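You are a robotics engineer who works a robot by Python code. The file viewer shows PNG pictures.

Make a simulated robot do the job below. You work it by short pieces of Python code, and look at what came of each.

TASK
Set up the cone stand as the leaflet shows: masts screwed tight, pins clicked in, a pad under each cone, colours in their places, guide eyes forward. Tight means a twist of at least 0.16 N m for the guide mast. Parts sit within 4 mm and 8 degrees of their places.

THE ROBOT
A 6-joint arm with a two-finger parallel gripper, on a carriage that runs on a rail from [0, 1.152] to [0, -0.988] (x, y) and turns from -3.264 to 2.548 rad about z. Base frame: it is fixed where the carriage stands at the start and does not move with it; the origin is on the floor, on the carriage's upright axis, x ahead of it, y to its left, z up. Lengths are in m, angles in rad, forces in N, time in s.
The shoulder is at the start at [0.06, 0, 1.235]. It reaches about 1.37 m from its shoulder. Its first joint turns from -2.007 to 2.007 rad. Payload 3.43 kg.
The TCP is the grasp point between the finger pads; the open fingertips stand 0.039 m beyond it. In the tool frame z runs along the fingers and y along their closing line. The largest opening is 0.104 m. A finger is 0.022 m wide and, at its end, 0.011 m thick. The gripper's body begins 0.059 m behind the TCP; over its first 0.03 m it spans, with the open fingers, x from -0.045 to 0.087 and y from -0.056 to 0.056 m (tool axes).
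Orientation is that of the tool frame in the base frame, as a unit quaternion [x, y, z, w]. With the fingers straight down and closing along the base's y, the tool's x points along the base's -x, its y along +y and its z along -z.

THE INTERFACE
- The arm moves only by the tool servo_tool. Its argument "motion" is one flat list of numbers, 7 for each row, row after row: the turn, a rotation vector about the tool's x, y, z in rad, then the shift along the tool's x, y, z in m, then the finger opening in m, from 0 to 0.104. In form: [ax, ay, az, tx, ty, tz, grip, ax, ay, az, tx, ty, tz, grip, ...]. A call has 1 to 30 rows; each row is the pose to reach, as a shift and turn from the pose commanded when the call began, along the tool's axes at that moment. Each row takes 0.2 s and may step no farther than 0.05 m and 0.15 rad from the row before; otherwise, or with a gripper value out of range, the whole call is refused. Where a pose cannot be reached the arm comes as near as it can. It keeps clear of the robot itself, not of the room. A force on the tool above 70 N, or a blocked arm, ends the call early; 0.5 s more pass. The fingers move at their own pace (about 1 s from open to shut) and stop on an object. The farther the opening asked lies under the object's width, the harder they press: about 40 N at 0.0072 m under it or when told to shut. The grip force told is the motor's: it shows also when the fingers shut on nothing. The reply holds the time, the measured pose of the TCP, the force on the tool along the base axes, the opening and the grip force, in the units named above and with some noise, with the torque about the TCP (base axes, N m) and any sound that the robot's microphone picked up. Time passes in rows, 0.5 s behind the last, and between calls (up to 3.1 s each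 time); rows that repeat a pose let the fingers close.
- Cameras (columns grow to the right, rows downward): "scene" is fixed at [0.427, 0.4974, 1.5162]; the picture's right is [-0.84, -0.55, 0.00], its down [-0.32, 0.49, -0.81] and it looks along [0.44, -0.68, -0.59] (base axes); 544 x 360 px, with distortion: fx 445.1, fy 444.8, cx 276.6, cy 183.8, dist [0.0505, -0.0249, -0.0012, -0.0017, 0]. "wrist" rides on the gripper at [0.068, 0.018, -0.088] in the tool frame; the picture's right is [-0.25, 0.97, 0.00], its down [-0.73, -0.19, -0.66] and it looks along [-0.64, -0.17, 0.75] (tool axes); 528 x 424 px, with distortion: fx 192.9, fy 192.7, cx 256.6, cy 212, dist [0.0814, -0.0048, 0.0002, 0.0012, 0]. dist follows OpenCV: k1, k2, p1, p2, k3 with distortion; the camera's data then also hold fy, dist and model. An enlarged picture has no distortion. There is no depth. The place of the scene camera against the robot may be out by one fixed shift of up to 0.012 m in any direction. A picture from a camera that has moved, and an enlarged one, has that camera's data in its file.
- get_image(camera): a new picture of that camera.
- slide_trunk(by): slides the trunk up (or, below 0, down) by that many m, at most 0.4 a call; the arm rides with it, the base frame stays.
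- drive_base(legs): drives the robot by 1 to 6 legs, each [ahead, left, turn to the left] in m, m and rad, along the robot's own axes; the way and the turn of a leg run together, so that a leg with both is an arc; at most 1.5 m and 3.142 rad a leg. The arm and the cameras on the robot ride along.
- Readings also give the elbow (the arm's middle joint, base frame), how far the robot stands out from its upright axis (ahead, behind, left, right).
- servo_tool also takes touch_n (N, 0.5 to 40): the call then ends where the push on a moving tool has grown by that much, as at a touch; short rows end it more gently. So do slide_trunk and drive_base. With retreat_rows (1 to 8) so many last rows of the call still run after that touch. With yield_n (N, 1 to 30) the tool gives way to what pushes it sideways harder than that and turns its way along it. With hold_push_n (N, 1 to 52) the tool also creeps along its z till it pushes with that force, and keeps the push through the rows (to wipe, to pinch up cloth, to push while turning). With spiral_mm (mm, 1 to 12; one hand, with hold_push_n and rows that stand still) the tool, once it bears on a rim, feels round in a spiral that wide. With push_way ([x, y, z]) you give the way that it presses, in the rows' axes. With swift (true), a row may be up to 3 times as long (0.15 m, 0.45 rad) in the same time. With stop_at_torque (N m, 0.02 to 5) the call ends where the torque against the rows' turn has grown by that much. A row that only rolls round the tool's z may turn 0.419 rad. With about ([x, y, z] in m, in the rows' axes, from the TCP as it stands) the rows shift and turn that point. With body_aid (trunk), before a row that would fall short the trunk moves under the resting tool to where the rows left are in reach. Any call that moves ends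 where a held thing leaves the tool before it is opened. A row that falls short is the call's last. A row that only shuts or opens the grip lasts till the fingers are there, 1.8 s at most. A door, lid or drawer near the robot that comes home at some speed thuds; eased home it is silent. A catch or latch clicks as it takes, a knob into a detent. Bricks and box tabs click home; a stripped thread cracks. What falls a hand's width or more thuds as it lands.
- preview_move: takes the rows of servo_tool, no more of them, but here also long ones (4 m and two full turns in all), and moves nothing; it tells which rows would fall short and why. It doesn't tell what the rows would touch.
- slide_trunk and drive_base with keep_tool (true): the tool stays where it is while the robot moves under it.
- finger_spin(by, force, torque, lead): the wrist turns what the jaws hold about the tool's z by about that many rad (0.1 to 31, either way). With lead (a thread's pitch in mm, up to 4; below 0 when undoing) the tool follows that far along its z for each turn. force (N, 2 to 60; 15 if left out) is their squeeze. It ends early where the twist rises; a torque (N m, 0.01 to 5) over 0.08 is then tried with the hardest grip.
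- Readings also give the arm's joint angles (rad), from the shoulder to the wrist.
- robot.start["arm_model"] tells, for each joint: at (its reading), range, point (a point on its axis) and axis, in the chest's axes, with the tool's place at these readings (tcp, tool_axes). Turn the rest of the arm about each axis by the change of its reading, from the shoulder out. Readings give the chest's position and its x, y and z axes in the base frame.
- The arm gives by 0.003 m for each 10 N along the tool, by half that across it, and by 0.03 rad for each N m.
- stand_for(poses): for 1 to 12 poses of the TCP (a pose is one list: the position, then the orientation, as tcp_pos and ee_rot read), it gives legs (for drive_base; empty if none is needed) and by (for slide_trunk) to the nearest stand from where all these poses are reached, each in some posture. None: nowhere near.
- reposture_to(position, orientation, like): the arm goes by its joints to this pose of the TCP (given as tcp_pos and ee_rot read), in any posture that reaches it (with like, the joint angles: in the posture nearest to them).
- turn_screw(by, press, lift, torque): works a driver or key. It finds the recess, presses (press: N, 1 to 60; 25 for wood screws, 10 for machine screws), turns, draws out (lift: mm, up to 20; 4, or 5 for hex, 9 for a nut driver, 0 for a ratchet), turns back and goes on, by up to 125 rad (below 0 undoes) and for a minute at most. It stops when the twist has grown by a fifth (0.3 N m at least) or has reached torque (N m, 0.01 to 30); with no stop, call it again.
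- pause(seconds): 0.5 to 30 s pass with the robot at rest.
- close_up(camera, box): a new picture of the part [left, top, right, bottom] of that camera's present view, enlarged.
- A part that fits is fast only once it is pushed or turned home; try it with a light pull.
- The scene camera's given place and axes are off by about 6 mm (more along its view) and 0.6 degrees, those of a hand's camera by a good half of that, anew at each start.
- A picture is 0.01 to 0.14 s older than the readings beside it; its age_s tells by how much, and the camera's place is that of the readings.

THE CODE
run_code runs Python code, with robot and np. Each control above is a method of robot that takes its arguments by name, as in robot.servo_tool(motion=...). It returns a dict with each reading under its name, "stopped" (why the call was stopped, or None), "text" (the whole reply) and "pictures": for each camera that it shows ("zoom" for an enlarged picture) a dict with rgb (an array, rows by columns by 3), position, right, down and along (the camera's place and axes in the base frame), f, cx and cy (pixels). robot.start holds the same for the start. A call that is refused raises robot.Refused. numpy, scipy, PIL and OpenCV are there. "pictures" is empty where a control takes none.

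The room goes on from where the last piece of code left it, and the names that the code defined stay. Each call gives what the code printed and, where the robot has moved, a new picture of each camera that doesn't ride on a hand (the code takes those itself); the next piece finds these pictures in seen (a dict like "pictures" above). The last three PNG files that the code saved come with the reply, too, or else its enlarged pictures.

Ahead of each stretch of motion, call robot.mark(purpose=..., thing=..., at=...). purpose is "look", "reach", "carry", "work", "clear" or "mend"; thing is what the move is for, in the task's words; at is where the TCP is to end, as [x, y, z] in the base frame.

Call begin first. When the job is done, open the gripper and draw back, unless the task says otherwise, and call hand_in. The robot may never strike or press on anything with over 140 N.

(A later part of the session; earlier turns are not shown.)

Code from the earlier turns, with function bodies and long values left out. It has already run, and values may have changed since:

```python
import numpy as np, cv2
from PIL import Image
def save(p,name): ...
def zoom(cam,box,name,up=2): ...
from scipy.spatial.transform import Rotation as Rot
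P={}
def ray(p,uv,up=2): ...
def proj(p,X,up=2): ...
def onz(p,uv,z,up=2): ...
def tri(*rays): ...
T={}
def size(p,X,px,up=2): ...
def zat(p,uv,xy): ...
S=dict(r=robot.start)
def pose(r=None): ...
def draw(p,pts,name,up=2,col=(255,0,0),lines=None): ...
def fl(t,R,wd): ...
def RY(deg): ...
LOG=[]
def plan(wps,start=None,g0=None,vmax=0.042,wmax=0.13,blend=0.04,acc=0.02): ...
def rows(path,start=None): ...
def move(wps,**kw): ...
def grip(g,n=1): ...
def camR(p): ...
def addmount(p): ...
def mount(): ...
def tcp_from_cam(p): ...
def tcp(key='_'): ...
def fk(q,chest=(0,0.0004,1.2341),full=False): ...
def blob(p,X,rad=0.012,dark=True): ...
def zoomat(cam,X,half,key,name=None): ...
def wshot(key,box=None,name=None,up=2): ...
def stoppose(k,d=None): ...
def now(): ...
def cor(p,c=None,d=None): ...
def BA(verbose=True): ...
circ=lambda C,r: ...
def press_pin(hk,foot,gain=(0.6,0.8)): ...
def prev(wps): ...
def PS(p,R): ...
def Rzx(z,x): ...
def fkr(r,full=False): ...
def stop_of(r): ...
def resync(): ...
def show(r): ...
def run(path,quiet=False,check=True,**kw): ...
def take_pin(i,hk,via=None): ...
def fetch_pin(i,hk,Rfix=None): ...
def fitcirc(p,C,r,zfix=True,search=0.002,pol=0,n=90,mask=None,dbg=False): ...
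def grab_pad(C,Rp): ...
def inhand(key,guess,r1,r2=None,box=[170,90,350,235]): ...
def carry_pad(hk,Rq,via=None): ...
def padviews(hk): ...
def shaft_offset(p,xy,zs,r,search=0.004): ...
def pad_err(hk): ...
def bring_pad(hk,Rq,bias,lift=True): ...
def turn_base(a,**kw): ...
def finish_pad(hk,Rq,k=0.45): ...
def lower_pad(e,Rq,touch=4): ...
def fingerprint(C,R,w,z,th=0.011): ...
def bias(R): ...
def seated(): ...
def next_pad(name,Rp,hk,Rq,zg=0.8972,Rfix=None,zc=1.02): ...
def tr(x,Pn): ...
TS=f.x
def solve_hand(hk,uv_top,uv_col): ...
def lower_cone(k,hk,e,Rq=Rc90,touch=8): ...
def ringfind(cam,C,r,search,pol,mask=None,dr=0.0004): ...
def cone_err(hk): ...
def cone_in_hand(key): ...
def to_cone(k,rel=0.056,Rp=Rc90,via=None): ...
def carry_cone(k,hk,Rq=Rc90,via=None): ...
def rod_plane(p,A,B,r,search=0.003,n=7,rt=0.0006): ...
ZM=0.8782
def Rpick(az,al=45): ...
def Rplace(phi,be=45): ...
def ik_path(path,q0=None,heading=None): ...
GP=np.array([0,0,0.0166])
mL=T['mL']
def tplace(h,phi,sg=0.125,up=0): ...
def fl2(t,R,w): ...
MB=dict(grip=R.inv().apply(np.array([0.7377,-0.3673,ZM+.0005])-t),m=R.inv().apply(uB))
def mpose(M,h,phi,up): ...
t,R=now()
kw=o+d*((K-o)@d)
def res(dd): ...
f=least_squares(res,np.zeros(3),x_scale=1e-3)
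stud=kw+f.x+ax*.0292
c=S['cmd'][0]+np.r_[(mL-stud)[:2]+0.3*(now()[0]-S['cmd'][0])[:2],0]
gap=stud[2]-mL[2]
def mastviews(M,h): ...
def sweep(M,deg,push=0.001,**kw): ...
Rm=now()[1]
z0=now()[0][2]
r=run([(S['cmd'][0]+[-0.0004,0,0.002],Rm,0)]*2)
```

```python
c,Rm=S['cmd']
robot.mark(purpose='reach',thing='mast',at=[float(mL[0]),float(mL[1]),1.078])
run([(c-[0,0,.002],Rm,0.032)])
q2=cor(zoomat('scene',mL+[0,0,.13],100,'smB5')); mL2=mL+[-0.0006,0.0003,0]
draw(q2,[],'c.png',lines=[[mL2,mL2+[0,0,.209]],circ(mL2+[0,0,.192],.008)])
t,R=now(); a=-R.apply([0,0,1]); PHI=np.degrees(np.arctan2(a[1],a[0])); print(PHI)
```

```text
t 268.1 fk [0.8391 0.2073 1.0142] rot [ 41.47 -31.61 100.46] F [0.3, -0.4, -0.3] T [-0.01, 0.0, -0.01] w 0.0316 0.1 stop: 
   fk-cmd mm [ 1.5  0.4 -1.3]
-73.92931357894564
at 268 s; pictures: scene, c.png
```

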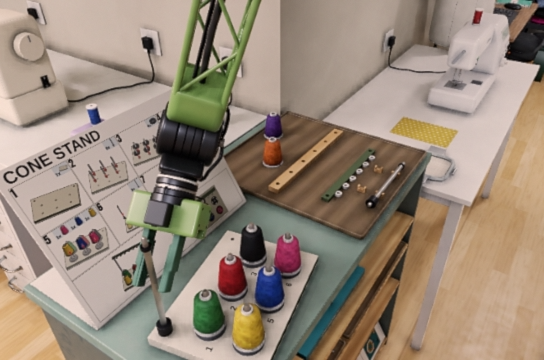

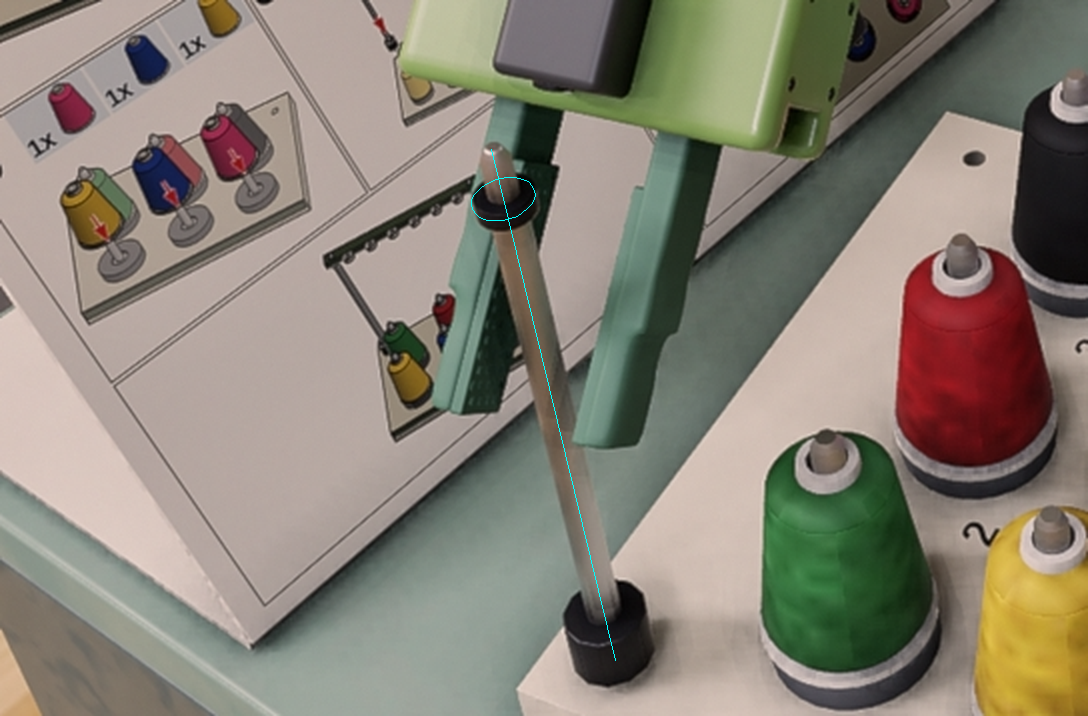

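```python
S['cmd']=now(); Ru=RY(PHI-180); top=mL2+[-0.0014,-0.0003,0]
u=np.array([np.cos(np.radians(PHI)),np.sin(np.radians(PHI)),0])
move([(top+[0,0,0.178]+u*0.008,Rplace(PHI,29),0.032),(top+[0,0,0.197],Ru,0.028)],acc=0.012,blend=0.02)
def top_view(h):
    t,R=now(); p=cor(wshot('tw',[195,130,335,242])); q=cor(zoomat('scene',h+[0,0,.19],45,'ts'))
    C=t+R.apply([0,0,0.006]); L=[circ(np.r_[C[:2],h[2]+.1915],.008),[np.r_[C[:2],h[2]],np.r_[C[:2],h[2]+.2085]]]
    draw(p,[],'a.png',lines=L); draw(q,[],'b.png',lines=[circ(h+[0,0,.1915],.008)]+fl2(t,R,S['r']['width'])); return p,q
p,q=top_view(mL2)
```

```text
t 270.3 fk [0.8348 0.217  1.0788] rot [ -0.     0.14 106.08] F [0.3, 0.2, 0.2] T [0.0, 0.02, -0.03] w 0.0289 0.0 stop: 
   fk-cmd mm [-0.9 -0.4  2.3]
at 270 s; pictures: scene, a.png, b.png
```

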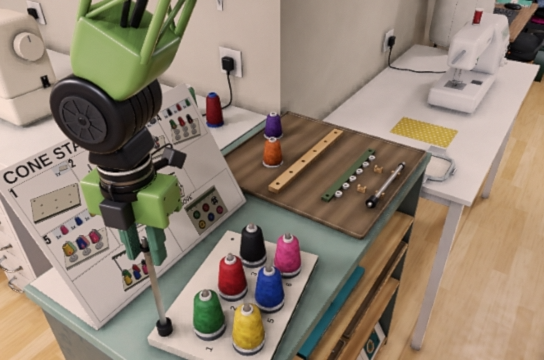

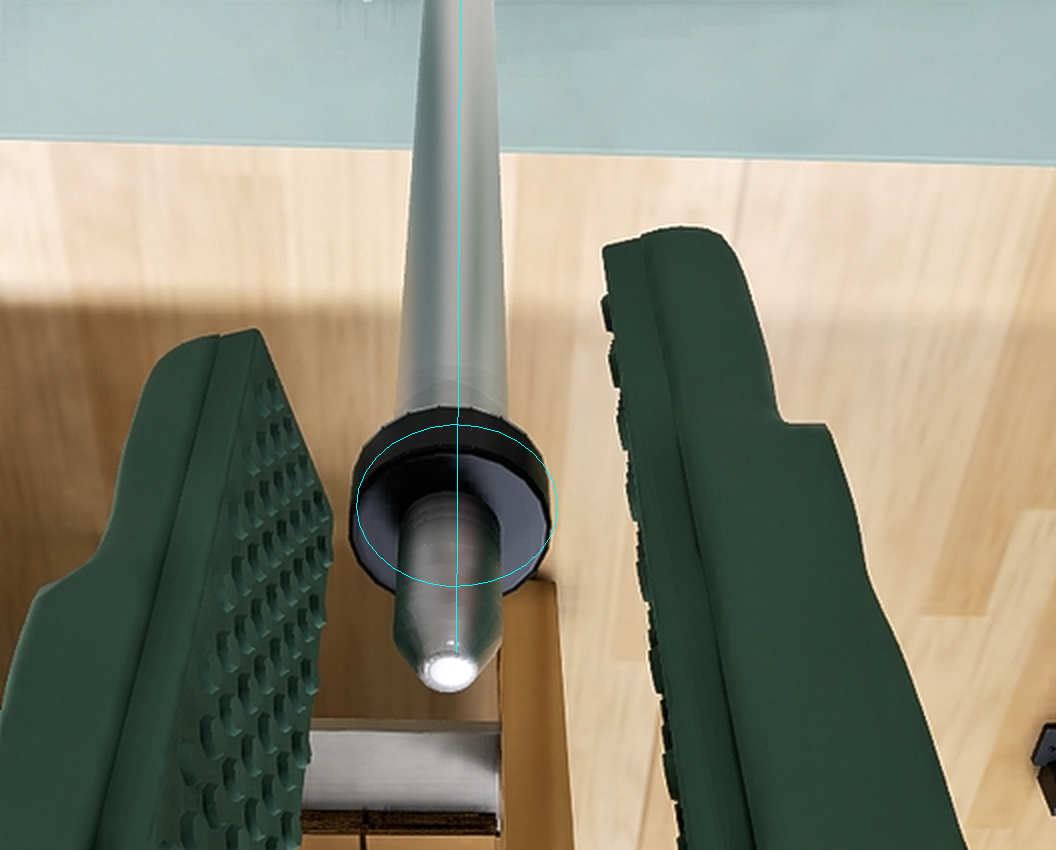

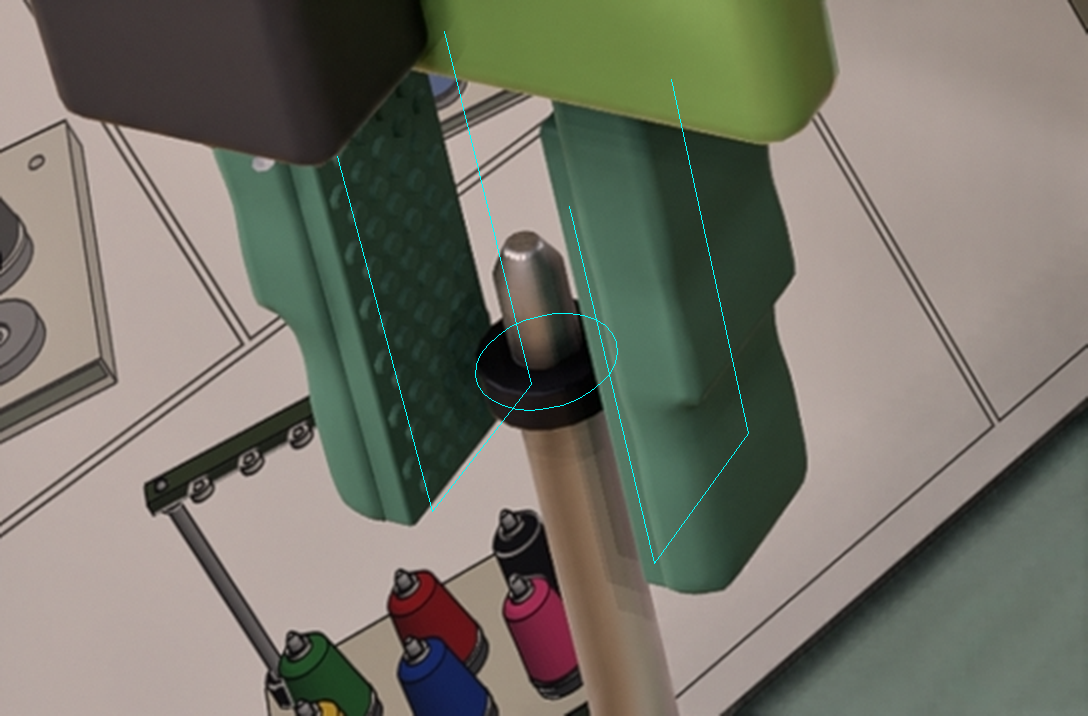

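```python
pk=cor(zoomat('wrist',mL2+[0,0,.023],44,'tk')); t,R=now()
draw(pk,[],'a.png',lines=[circ(np.r_[t[:2],mL2[2]+.0232],.012),[np.r_[t[:2],mL2[2]],np.r_[t[:2],1.0]]])
print('collar top by scene',zat(q,(546,350),mL2[:2]),'tip',zat(q,(524,240),mL2[:2]),'knob top',zat(cor('ms'),(563,402),mL2[:2]))
```

```text
collar top by scene [0.837  0.2176 1.0727] tip [0.8367 0.2172 1.0896] knob top [0.837  0.2176 0.9024]
at 270 s; pictures: a.png
```

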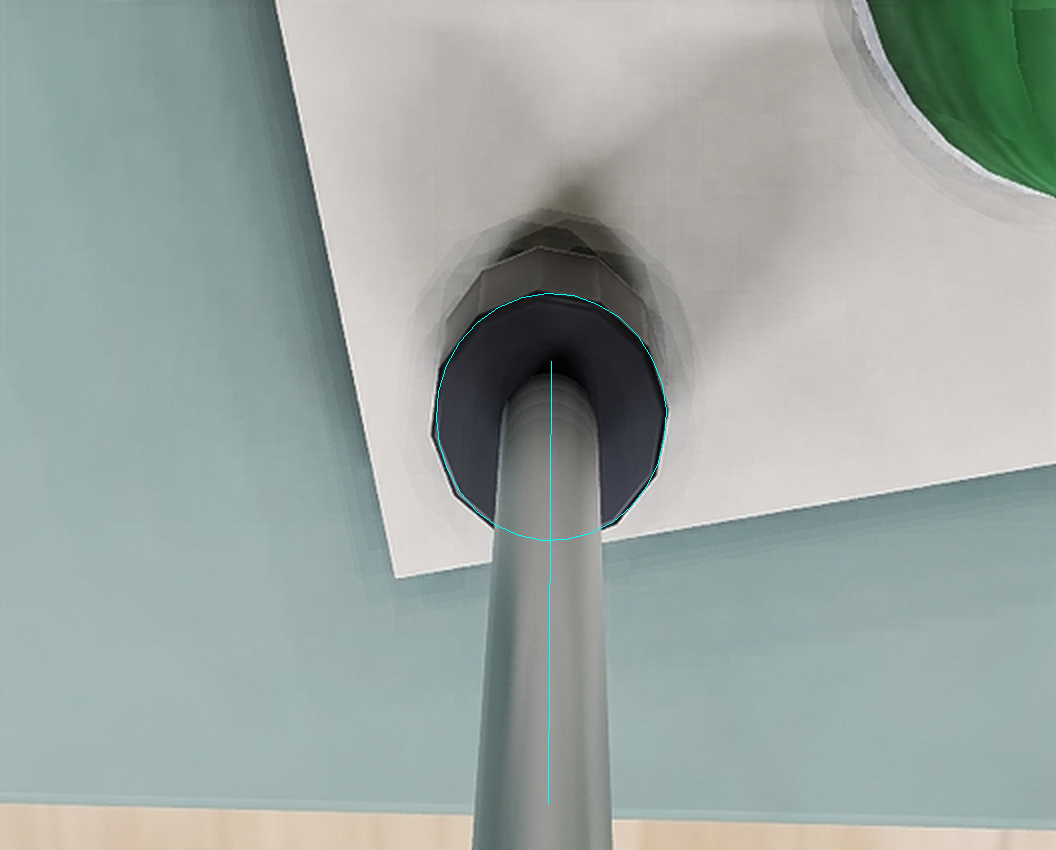

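```python
robot.mark(purpose='work',thing='mast',at=[float(a) for a in now()[0]-[0,0,.003]])
r=robot.finger_spin(by=25,force=15,torque=0.24,lead=1.25); S['r']=r; LOG.append(r); print(r['text']); S['cmd']=now(); S['grip']=r['width']
q=cor(zoomat('scene',mL2+[0,0,.03],45,'ms')); draw(q,[],'b.png',lines=[circ(mL2+[0,0,.020],.012),circ(mL2,.012)])
wshot('tw',[195,130,335,242],'a.png')
```

```text
t: 331.4
tcp_pos: [0.8347, 0.217, 1.0731]
ee_rot: [-0.142, 0.99, 0.0, -0.007]
contact_force: [-0.3, -0.2, -0.3]
mean force: [-0.02, 0.02, -0.09]
wrist_torque: [-0.03, 0.01, -0.01]
width: 0.0244
finger_force: 0.0
joint angles: [-0.374, 0.831, 0.0, 1.792, 0.002, 0.534, -0.007]
elbow: [0.5816, 0.1434, 1.6652]
trunk travel left (down, up): [-0.85, 0.14]
robot x, y, heading: [0.0011, -0.0005, -0.091]
stands out: [0.884, 0.264, 1.389, 1.225]
chest position: [0.0006, -0.0006, 1.2352]
chest axes: [[0.9956, -0.0941, 0.0], [0.0941, 0.9956, 0.0], [0.0, 0.0, 1.0]]
fingers rolled: 18.169
strokes: 8
stopped: the twist at the wrist rose to the torque asked for
at 331 s; pictures: scene, b.png, a.png
```

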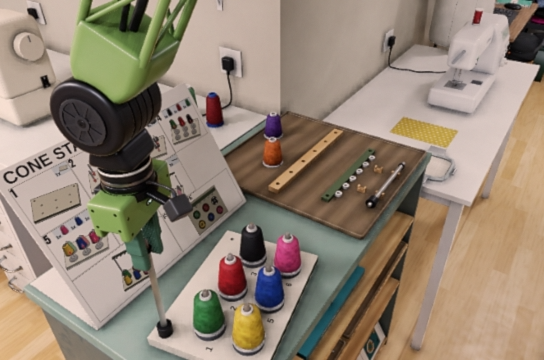

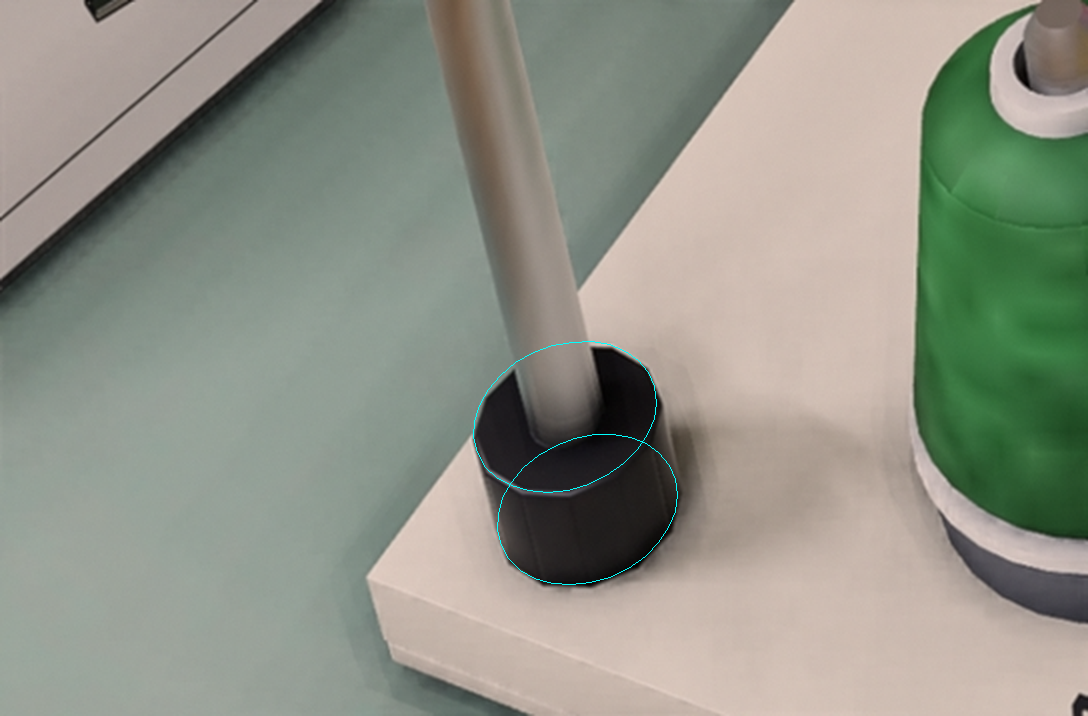

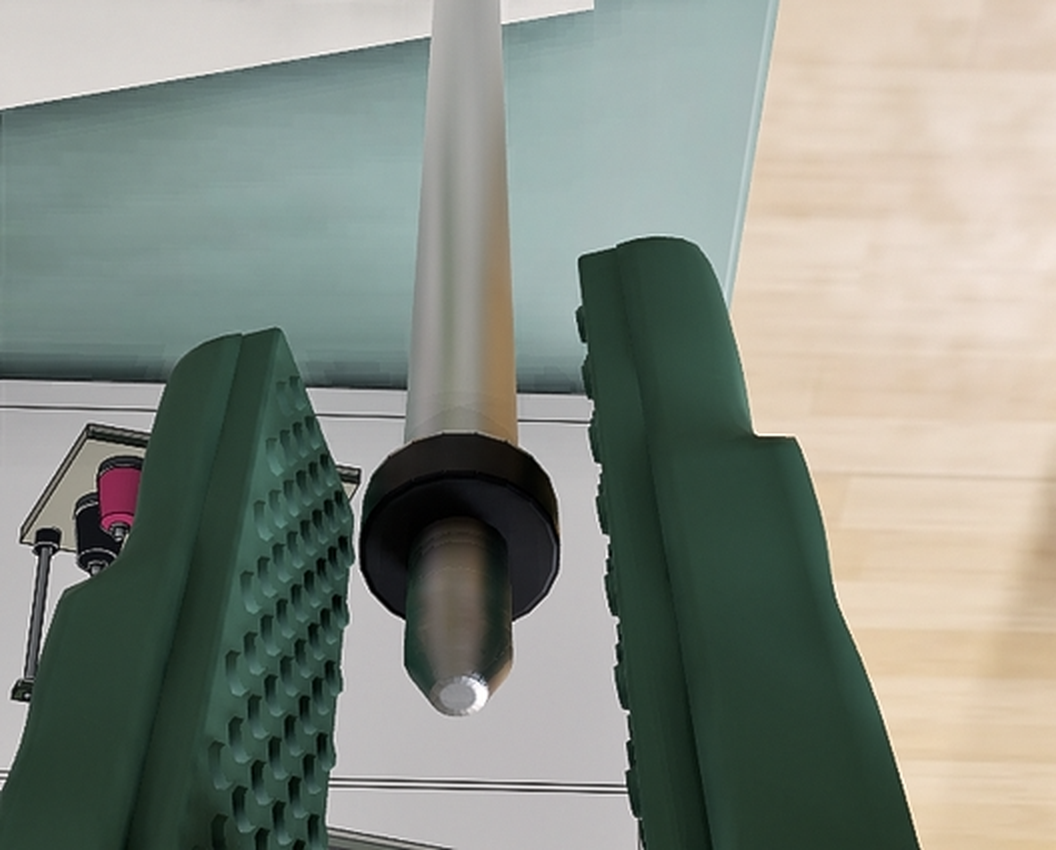

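```python
c,Rc=S['cmd']
robot.mark(purpose='clear',thing='mast',at=[float(c[0]),float(c[1]),1.14])
move([([c[0],c[1],1.145],Rc,.026),([0.815,0.06,1.14],RY(-10),.024)],blend=0.035)
gA=np.array([0.6898,-0.396,ZM]); RA=Rpick(89.0); tA=gA-RA.apply(GP); uA=np.array([np.cos(np.radians(89)),np.sin(np.radians(89)),0])
robot.mark(purpose='reach',thing='mast',at=[float(a) for a in tA])
turn_base(-0.215)
tA2=tA-[0.0008,0.0,-0.0012]
wp=[([0.715,-0.33,1.04],Rpick(92,22),.022),(tA2+[0,-0.005,0.07],RA,.02),(tA2+[0,0,0.022],RA,.019)]
path=plan(wp,blend=0.03,acc=0.012); print(np.round(ik_path(path),2))
r=run(path)
p=cor(wshot('mA1',[200,0,330,230])); pts,ws=rod_plane(p,gA+uA*.02,gA+uA*.05,.005); print(pts,ws); draw(p,[],'a.png',lines=[[gA-uA*.03,gA+uA*.125]]+fingerprint(gA,RY(-91),.017,.8725))
q=cor(zoomat('scene',gA+[0,0,.01],45,'smA')); draw(q,[],'b.png',lines=fl2(*now(),.019))
p0=cor(wshot('mA0',None,'c.png'))
```

```text
t 333.3 fk [0.8157 0.0609 1.1396] rot [  0.13   0.11 -10.11] F [0.2, -0.1, -0.4] T [-0.03, -0.01, 0.01] w 0.0237 0.1 stop: 
   fk-cmd mm [ 0.7  0.9 -0.4]
t 334.7 fk [ 0.8104 -0.1127  1.1395] rot [  0.08   0.09 -22.18] F [0.2, 0.0, 0.6] T [0.01, -0.02, 0.04] w 0.0237 0.0 stop: 
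[[0.9534, -0.3017, 0.0], [0.3017, 0.9534, 0.0], [0.0, 0.0, 1.0]] [-0.182, 0.712, 0.0, 1.899, 0.003, 0.532, 0.26]
[[-0.17  0.72  0.    1.9   0.02  0.54  0.27]
 [-0.14  0.72  0.    1.9   0.06  0.54  0.28]
 [-0.1   0.74  0.    1.91  0.12  0.55  0.31]
 [-0.06  0.75  0.    1.91  0.18  0.57  0.33]
 [-0.02  0.76  0.    1.91  0.24  0.58  0.36]
 [ 0.03  0.78  0.    1.92  0.3   0.59  0.38]
 [ 0.07  0.8   0.    1.91  0.35  0.61  0.41]
 [ 0.12  0.81  0.    1.91  0.41  0.62  0.44]
 [ 0.16  0.83  0.    1.91  0.46  0.64  0.47]
 [ 0.2   0.85  0.    1.9   0.51  0.66  0.51]
 [ 0.26  0.89  0.    1.88  0.57  0.71  0.48]
 [ 0.32  0.95  0.    1.83  0.63  0.83  0.4 ]
 [ 0.37  1.02  0.    1.76  0.66  0.95  0.34]
 [ 0.41  1.08  0.    1.71  0.68  1.03  0.31]
 [ 0.41  1.11  0.    1.71  0.69  1.02  0.29]
 [ 0.4   1.13  0.    1.7   0.7   1.01  0.28]]
t 338.7 fk [ 0.6863 -0.4082  0.9122] rot [ 35.84  35.22 -85.81] F [-0.4, -0.5, 0.3] T [0.0, -0.02, 0.04] w 0.0185 0.0 stop: 
   fk-cmd mm [-2.5 -0.5 -1. ]
[[ 0.6897 -0.376   0.8783]
 [ 0.6902 -0.371   0.8782]
 [ 0.6903 -0.366   0.8782]
 [ 0.6904 -0.361   0.8782]
 [ 0.6904 -0.356   0.8782]
 [ 0.6906 -0.351   0.8782]
 [ 0.6906 -0.346   0.8782]] [(np.float64(0.5), np.float64(9.4)), (np.float64(0.05), np.float64(9.9)), (np.float64(0.02), np.float64(10.05)), (np.float64(-0.0), np.float64(9.9)), (np.float64(0.05), np.float64(9.9)), (np.float64(-0.03), np.float64(9.95)), (np.float64(0.05), np.float64(10.0))]
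at 339 s; pictures: scene, a.png, b.png, c.png
```

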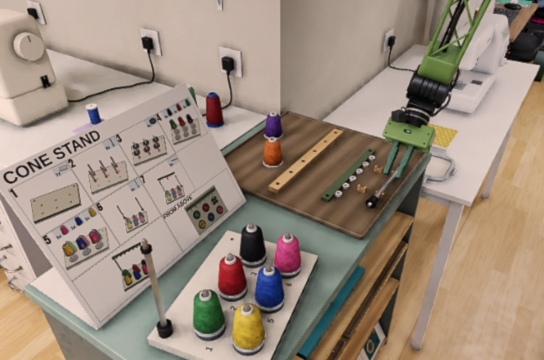

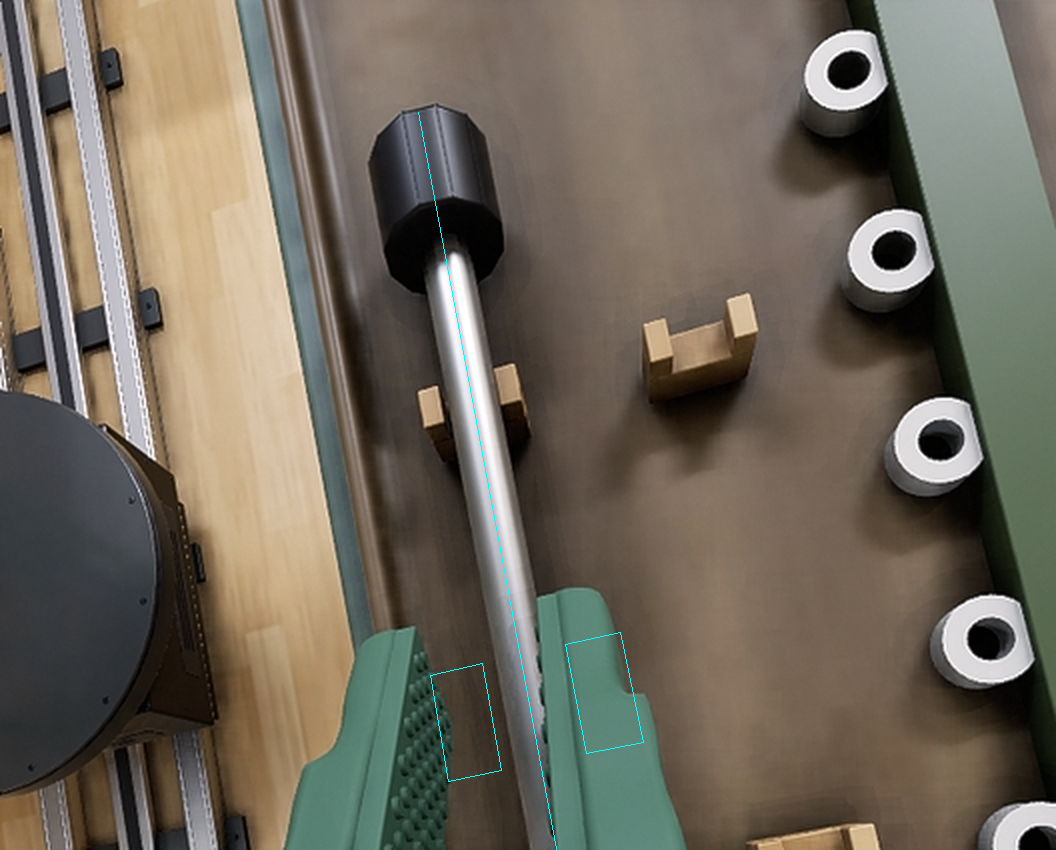

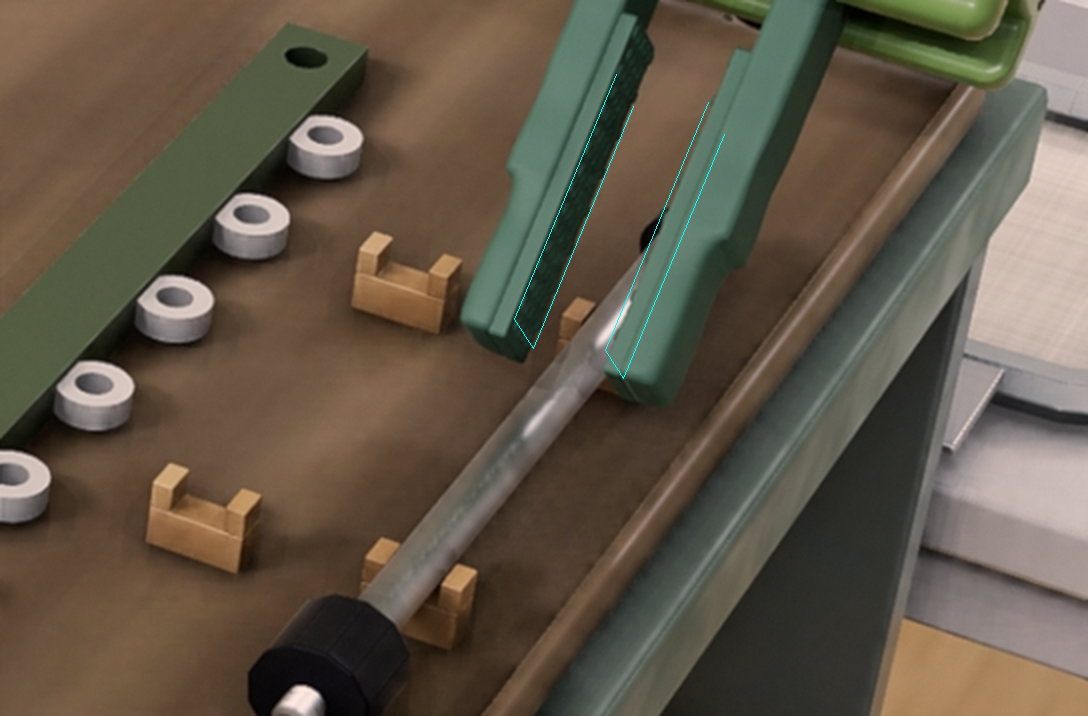

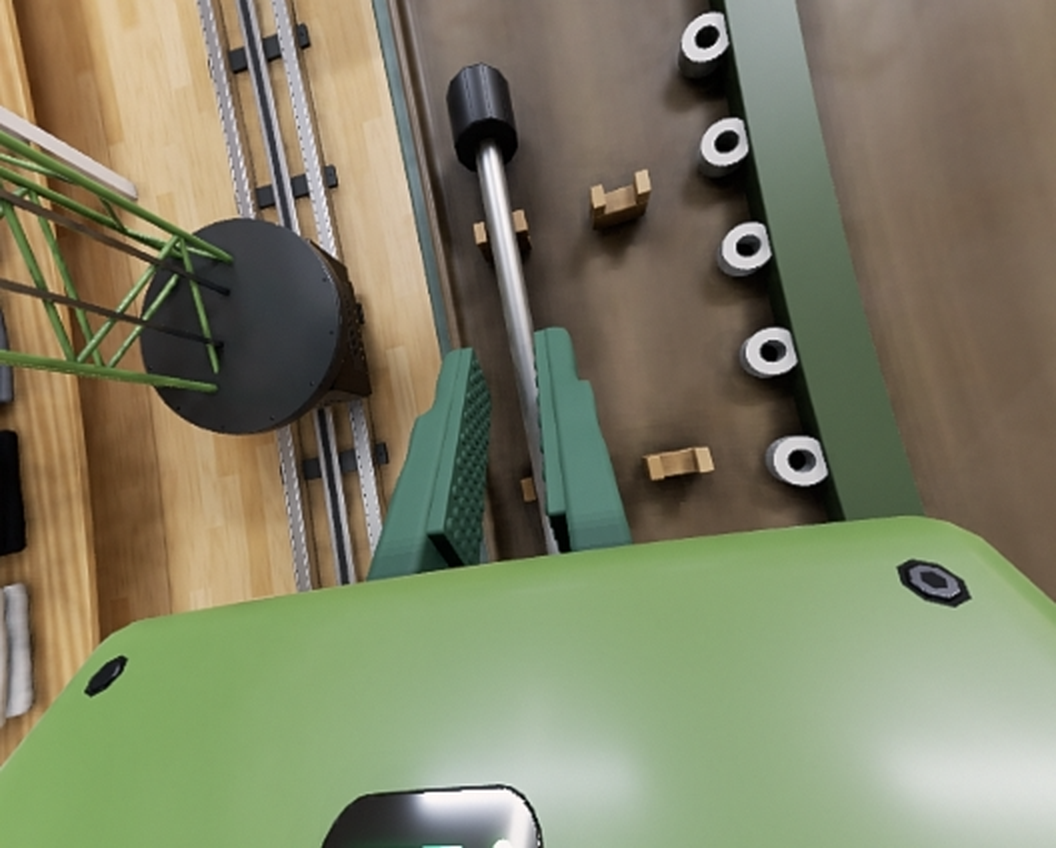

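```python
E=np.array([onz(p,uv,.8715) for uv in [(848,68),(894,249),(941,438),(990,638)]]); print(E,np.linalg.norm(np.diff(E,axis=0),axis=1))
sc=np.linalg.norm(E[0]-E[-1])/.114; dzc=(p['position'][2]-.8715)*(1/sc-1); print('camera truly higher by mm',dzc*1e3)
kn=onz(p,(444,247),ZM-dzc); print('knob',kn,'fk',now()[0])
t,R=now(); g=t+R.apply(GP); print('grip point true z',g[2]+dzc,'from knob',kn[1]-g[1])
```

```text
[[ 0.7747 -0.2872  0.8715]
 [ 0.7743 -0.3256  0.8715]
 [ 0.7737 -0.3637  0.8715]
 [ 0.7731 -0.402   0.8715]] [0.0384 0.0381 0.0384]
camera truly higher by mm -1.1297855608828797
knob [ 0.6915 -0.3022  0.8793] fk [ 0.6863 -0.4082  0.9122]
grip point true z 0.8993836953827613 from knob 0.09424904054740668
at 339 s; pictures: none, as the robot has not moved
```

```python
c=S['cmd'][0]+[0.0033,0,0]
r=run([(c-[0,0,.002],RA,.018),(c-[0,0,.011],RA,.018),(c-[0,0,.0202],RA,.018)],touch_n=4)
assert not r['stopped'] and np.linalg.norm(r['contact_force'])<3
p=cor(wshot('mA2',[200,0,330,230])); pts,ws=rod_plane(p,gA+uA*.025,gA+uA*.05,.005); print(ws); off=(pts[-1][0]-0.0009)-now()[0][0]; print('rod - hand x mm',off*1e3)
assert abs(off)<0.0028
c=S['cmd'][0]+[off*0.6,0,0]
r=run([(c,RA,.015),(c,RA,0)])
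p=cor(wshot('mA2',[200,0,330,230],'a.png'))
```

```text
t 340.1 fk [ 0.6904 -0.4075  0.8921] rot [ 35.81  35.18 -85.78] F [0.5, 0.5, 0.1] T [0.02, 0.0, -0.01] w 0.0185 0.0 stop: 
   fk-cmd mm [-1.7  0.3 -0.8]
[(np.float64(-0.3), np.float64(10.1)), (np.float64(-0.3), np.float64(10.0)), (np.float64(-0.33), np.float64(9.95)), (np.float64(-0.35), np.float64(10.0)), (np.float64(-0.33), np.float64(9.95)), (np.float64(-0.33), np.float64(9.95)), (np.float64(-0.3), np.float64(10.1))]
rod - hand x mm -0.30694492266114537
t 340.8 fk [ 0.6914 -0.4066  0.8916] rot [ 35.7   35.12 -85.71] F [0.7, -0.2, 0.1] T [-0.05, 0.03, 0.02] w 0.01 39.6 stop: 
   fk-cmd mm [-0.5  1.1 -1.3]
at 341 s; pictures: scene, a.png
```

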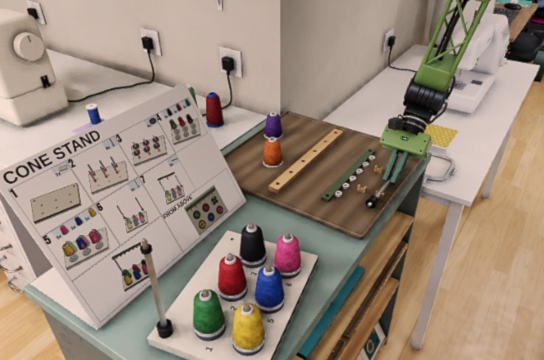

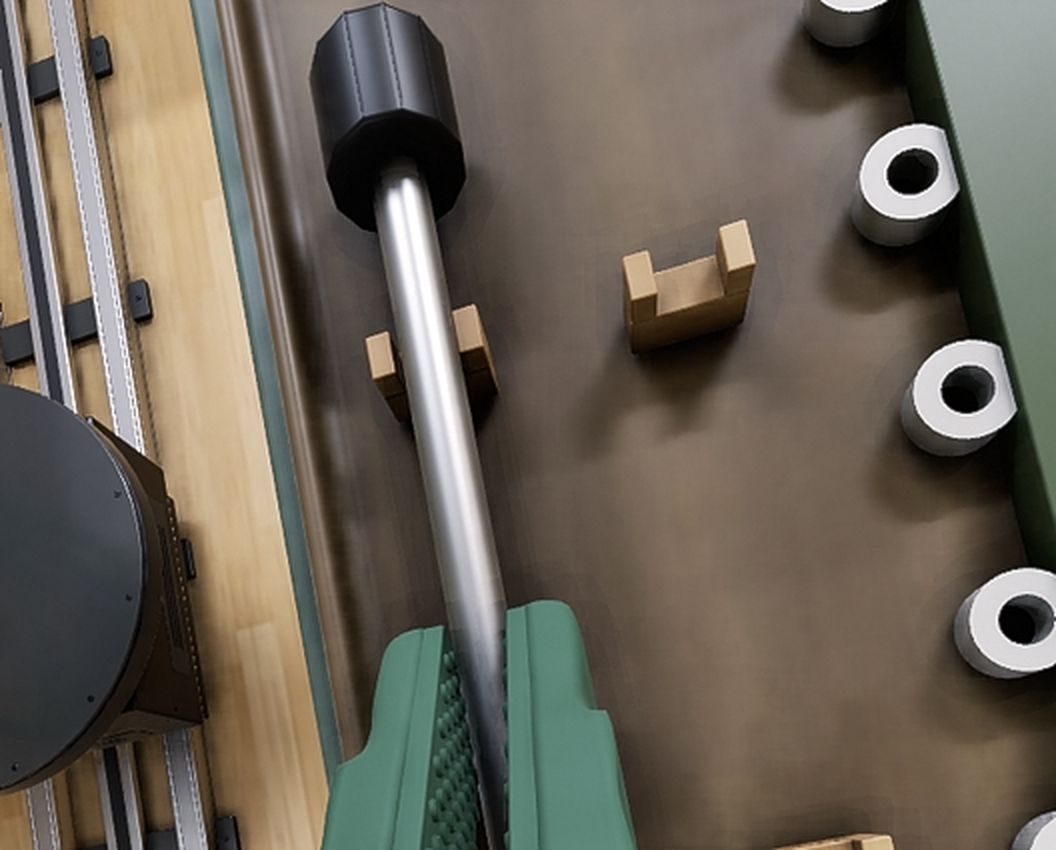

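```python
t,R=now(); MA=dict(m=R.inv().apply(uA)); MA['m'][1]=0.001; MA['m']/=np.linalg.norm(MA['m'])
MA['knob']=R.inv().apply(onz(p,(396,175),ZM+.0011)-t); MA['stud']=MA['knob']+MA['m']*.0292; print(MA)
S['cmd']=(now()[0],RA); c=S['cmd'][0]; mR=T['mR'].copy(); PH=97
robot.mark(purpose='carry',thing='mast',at=[float(a) for a in mpose(MA,mR,PH,0)[0]])
path=plan([(c+[0,0,0.04],RA,0),([0.765,-0.33,1.07],Rpick(88,10),0)],blend=0.02,acc=0.012)
for (p_,R_,g),q_ in zip(path,ik_path(path)): print(np.round(p_+R_.apply(MA['stud']),3),np.round(q_,2))
r=run(path)
pw=cor(wshot('mA3',[200,0,330,230],'a.png'))
turn_base(0.155)
path=plan([(*mpose(MA,mR,PH,0.085),0),(*mpose(MA,mR,PH,0.013),0)],blend=0.03,acc=0.012)
for (p_,R_,g),q_ in zip(path,ik_path(path)): print(np.round(p_+R_.apply(MA['stud']),3),np.round(q_,2))
print(robot.preview_move(motion=rows(path))['text'])
```

```text
{'m': array([0.7045, 0.001 , 0.7097]), 'knob': array([ 0.0647, -0.0004,  0.0827]), 'stud': array([ 0.0852, -0.0003,  0.1034])}
[ 0.693 -0.273  0.892] [0.4  1.14 0.   1.69 0.7  1.   0.28]
[ 0.695 -0.271  0.917] [0.4  1.11 0.   1.71 0.7  1.02 0.3 ]
[ 0.708 -0.261  0.93 ] [0.36 1.04 0.   1.75 0.68 0.91 0.35]
[ 0.723 -0.25   0.942] [0.31 0.98 0.   1.79 0.63 0.81 0.43]
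[ 0.739 -0.241  0.955] [0.26 0.92 0.   1.82 0.56 0.71 0.55]
[ 0.753 -0.234  0.968] [0.21 0.87 0.   1.84 0.46 0.63 0.69]
[ 0.763 -0.23   0.978] [0.17 0.84 0.   1.85 0.36 0.58 0.82]
[ 0.768 -0.228  0.983] [0.15 0.82 0.   1.85 0.3  0.56 0.88]
t 342.9 fk [ 0.7647 -0.3314  1.0713] rot [  8.34   8.   -91.79] F [0.9, 0.5, -1.3] T [0.01, 0.0, -0.02] w 0.01 40.0 stop: 
   fk-cmd mm [-0.3 -1.4  1.3]
t 344.2 fk [ 0.8072 -0.2095  1.0712] rot [  7.34   8.11 -83.06] F [-0.7, 0.3, -0.5] T [-0.03, 0.0, 0.02] w 0.01 39.8 stop: 
[[0.9886, -0.1509, 0.0], [0.1509, 0.9886, 0.0], [0.0, 0.0, 1.0]] [0.154, 0.822, 0.0, 1.847, 0.302, 0.564, 0.885]
[ 0.798 -0.104  0.982] [0.13 0.82 0.   1.85 0.25 0.54 0.95]
[ 0.805 -0.095  0.976] [0.09 0.81 0.   1.86 0.12 0.49 1.1 ]
[ 0.815 -0.082  0.97 ] [ 0.03  0.8   0.    1.87 -0.11  0.45  1.37]
[ 0.826 -0.07   0.964] [-0.03  0.8   0.    1.88 -0.39  0.45  1.68]
[ 0.837 -0.059  0.961] [-0.1   0.8   0.    1.87 -0.64  0.5   1.97]
[ 0.848 -0.048  0.959] [-0.17  0.82  0.    1.86 -0.82  0.58  2.19]
[ 0.86  -0.038  0.959] [-0.23  0.83  0.    1.84 -0.95  0.68  2.34]
[ 0.871 -0.028  0.961] [-0.29  0.86  0.    1.81 -1.03  0.8   2.45]
[ 0.881 -0.024  0.956] [-0.33  0.89  0.    1.78 -1.1   0.91  2.53]
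[ 0.883 -0.019  0.929] [-0.34  0.93  0.    1.77 -1.12  0.9   2.57]
[ 0.883 -0.019  0.904] [-0.34  0.96  0.    1.77 -1.14  0.89  2.6 ]
[ 0.883 -0.019  0.892] [-0.34  0.97  0.    1.77 -1.15  0.88  2.62]
every row is in reach
at 344 s; pictures: scene, a.png
```

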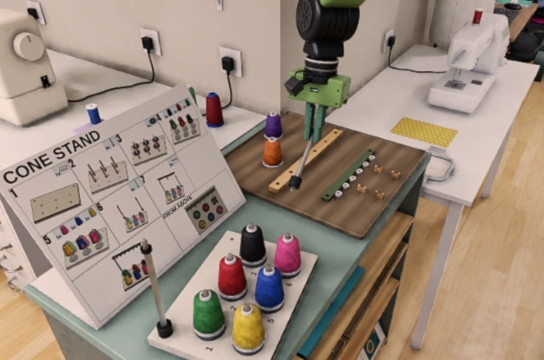

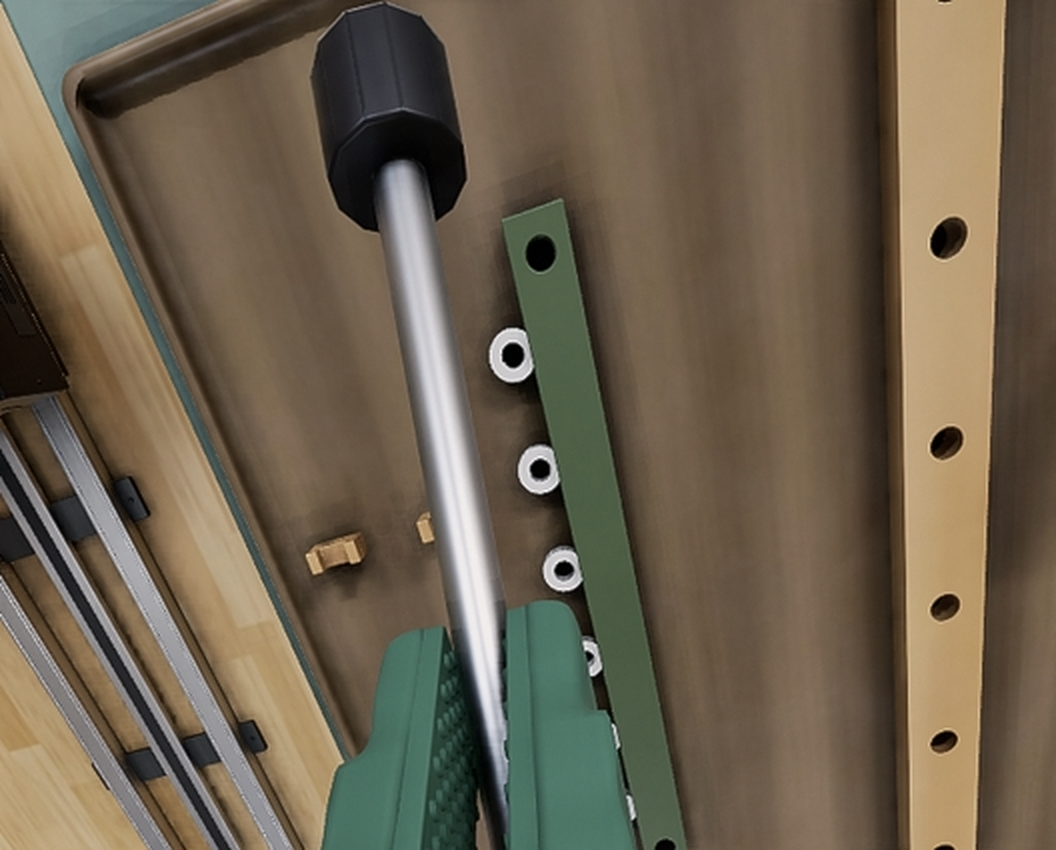

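```python
pq=zoomat('scene',mR,45,'sR'); uv,ax_=blob(pq,mR,0.005); mR=onz(cor(pq),uv,.8794); print(mR,T['mR'])
path=plan([(*mpose(MA,mR,PH,0.095),0),(*mpose(MA,mR,PH,0.013),0)],blend=0.03,acc=0.012)
path=[(p_-np.array([0.0014,0.0006,0])*(i+1)/len(path),R_,g) for i,(p_,R_,g) in enumerate(path)]
r=run(path)
t,R=now(); p=cor(wshot('mA4',[160,0,330,136])); q=cor(zoomat('scene',mR+[0,0,.03],45,'smA4')); q2=cor(zoomat('scene',mR+[0,0,.13],100,'smA5'))
K=t+R.apply(MA['knob']); ax=R.apply(MA['m'])
L=[circ(K,.012),circ(K+ax*.0205,.012),circ(K+ax*.0292,.004),circ(mR,.0042),[K-ax*.186,K+ax*.03]]
draw(p,[T['cornerBR']],'a.png',lines=L); draw(q,[T['cornerBR']],'b.png',lines=L); draw(q2,[],'c.png',lines=L)
```

```text
[ 0.8824 -0.0177  0.8794] [ 0.8827 -0.0187  0.8794]
t 347.1 fk [ 0.879  -0.0045  1.0253] rot [-32.46 -36.21 -78.45] F [0.0, -0.7, -0.4] T [0.06, -0.01, -0.03] w 0.01 39.9 stop: 
   fk-cmd mm [-0.9  1.5 -0.5]
at 347 s; pictures: scene, a.png, b.png, c.png
```

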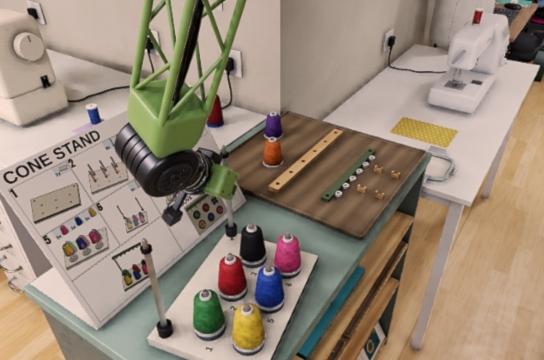

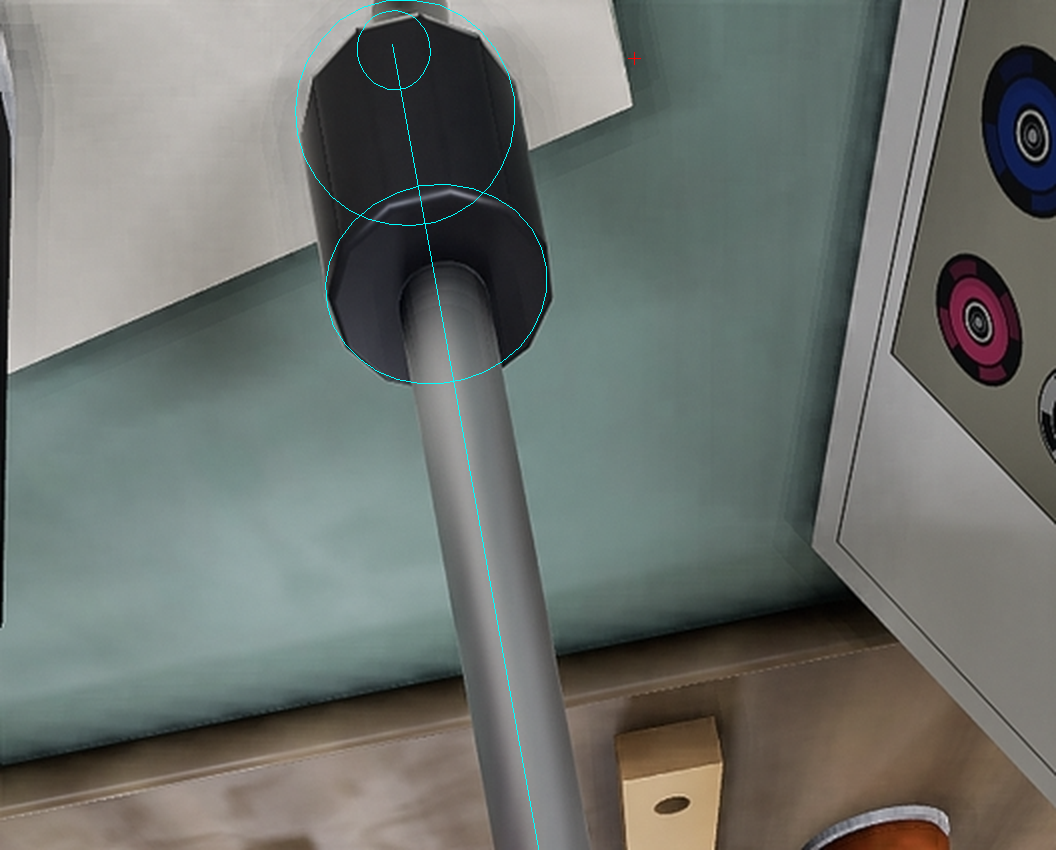

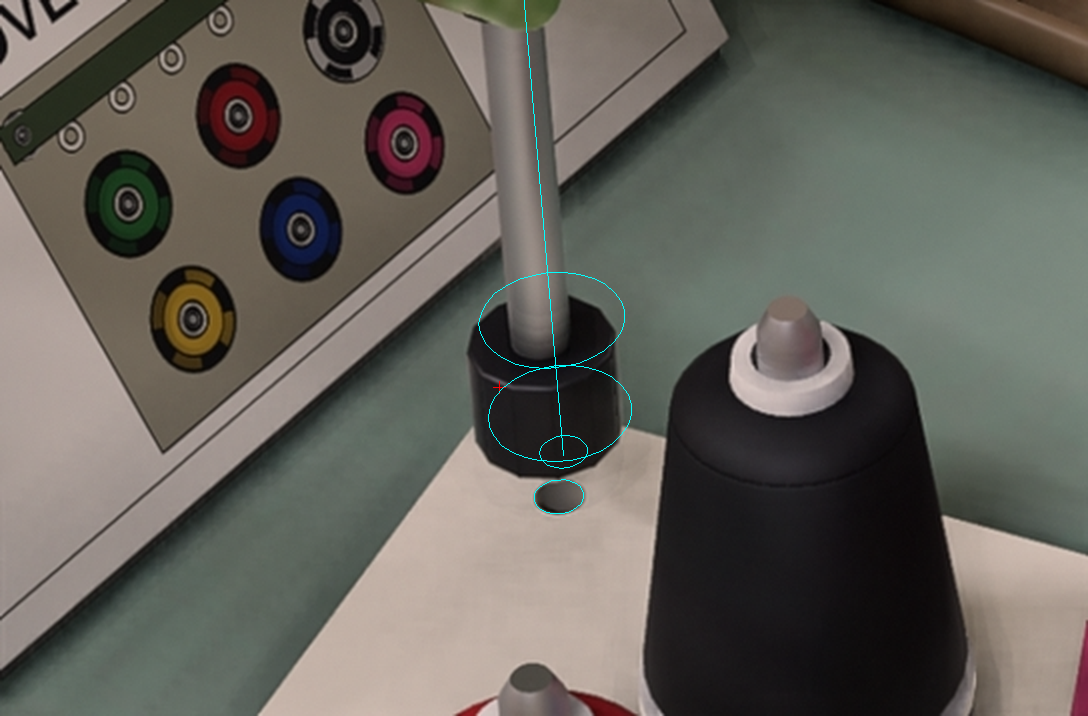

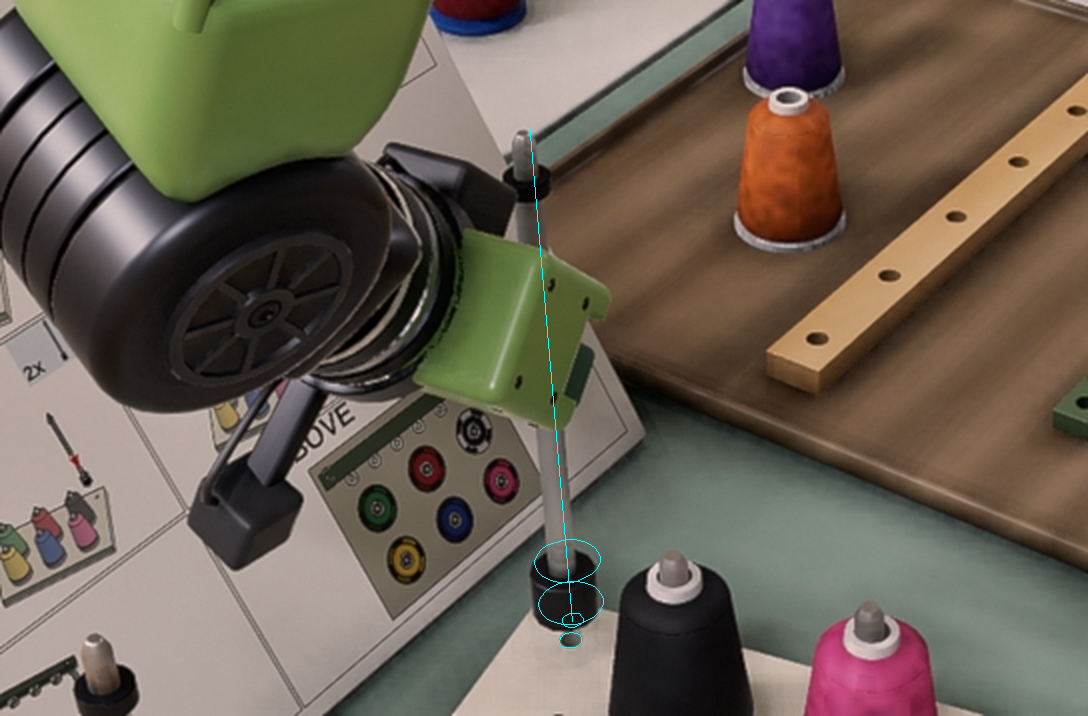

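```python
pa=cor(wshot('mA6',[0,0,200,160])); pb=cor(wshot('mA7',[200,0,400,160]))
tops={k:T[k]+[-0.0004,0.0007,0.0892] for k in ('h2','h3','h6','h5')}
draw(pa,list(tops.values()),'a.png'); draw(pb,[T['cornerBR'],T['leafR'],tr(TS,T['rackN']),tr(TS,T['rackF'])],'b.png')
qs=cor(zoomat('scene',np.array([0.86,-0.08,0.9]),75,'smA6')); draw(qs,list(tops.values())+[T['leafR'],tr(TS,T['rackN']),tr(TS,T['rackF'])],'c.png')
pq=cor('sR'); print(proj(pq,T['cornerBR'])); Image.fromarray(P['sR']['rgb']).resize((1088,716)).save('d.png')
```

```text
[487.6178 266.8763]
at 347 s; pictures: b.png, c.png, d.png
```

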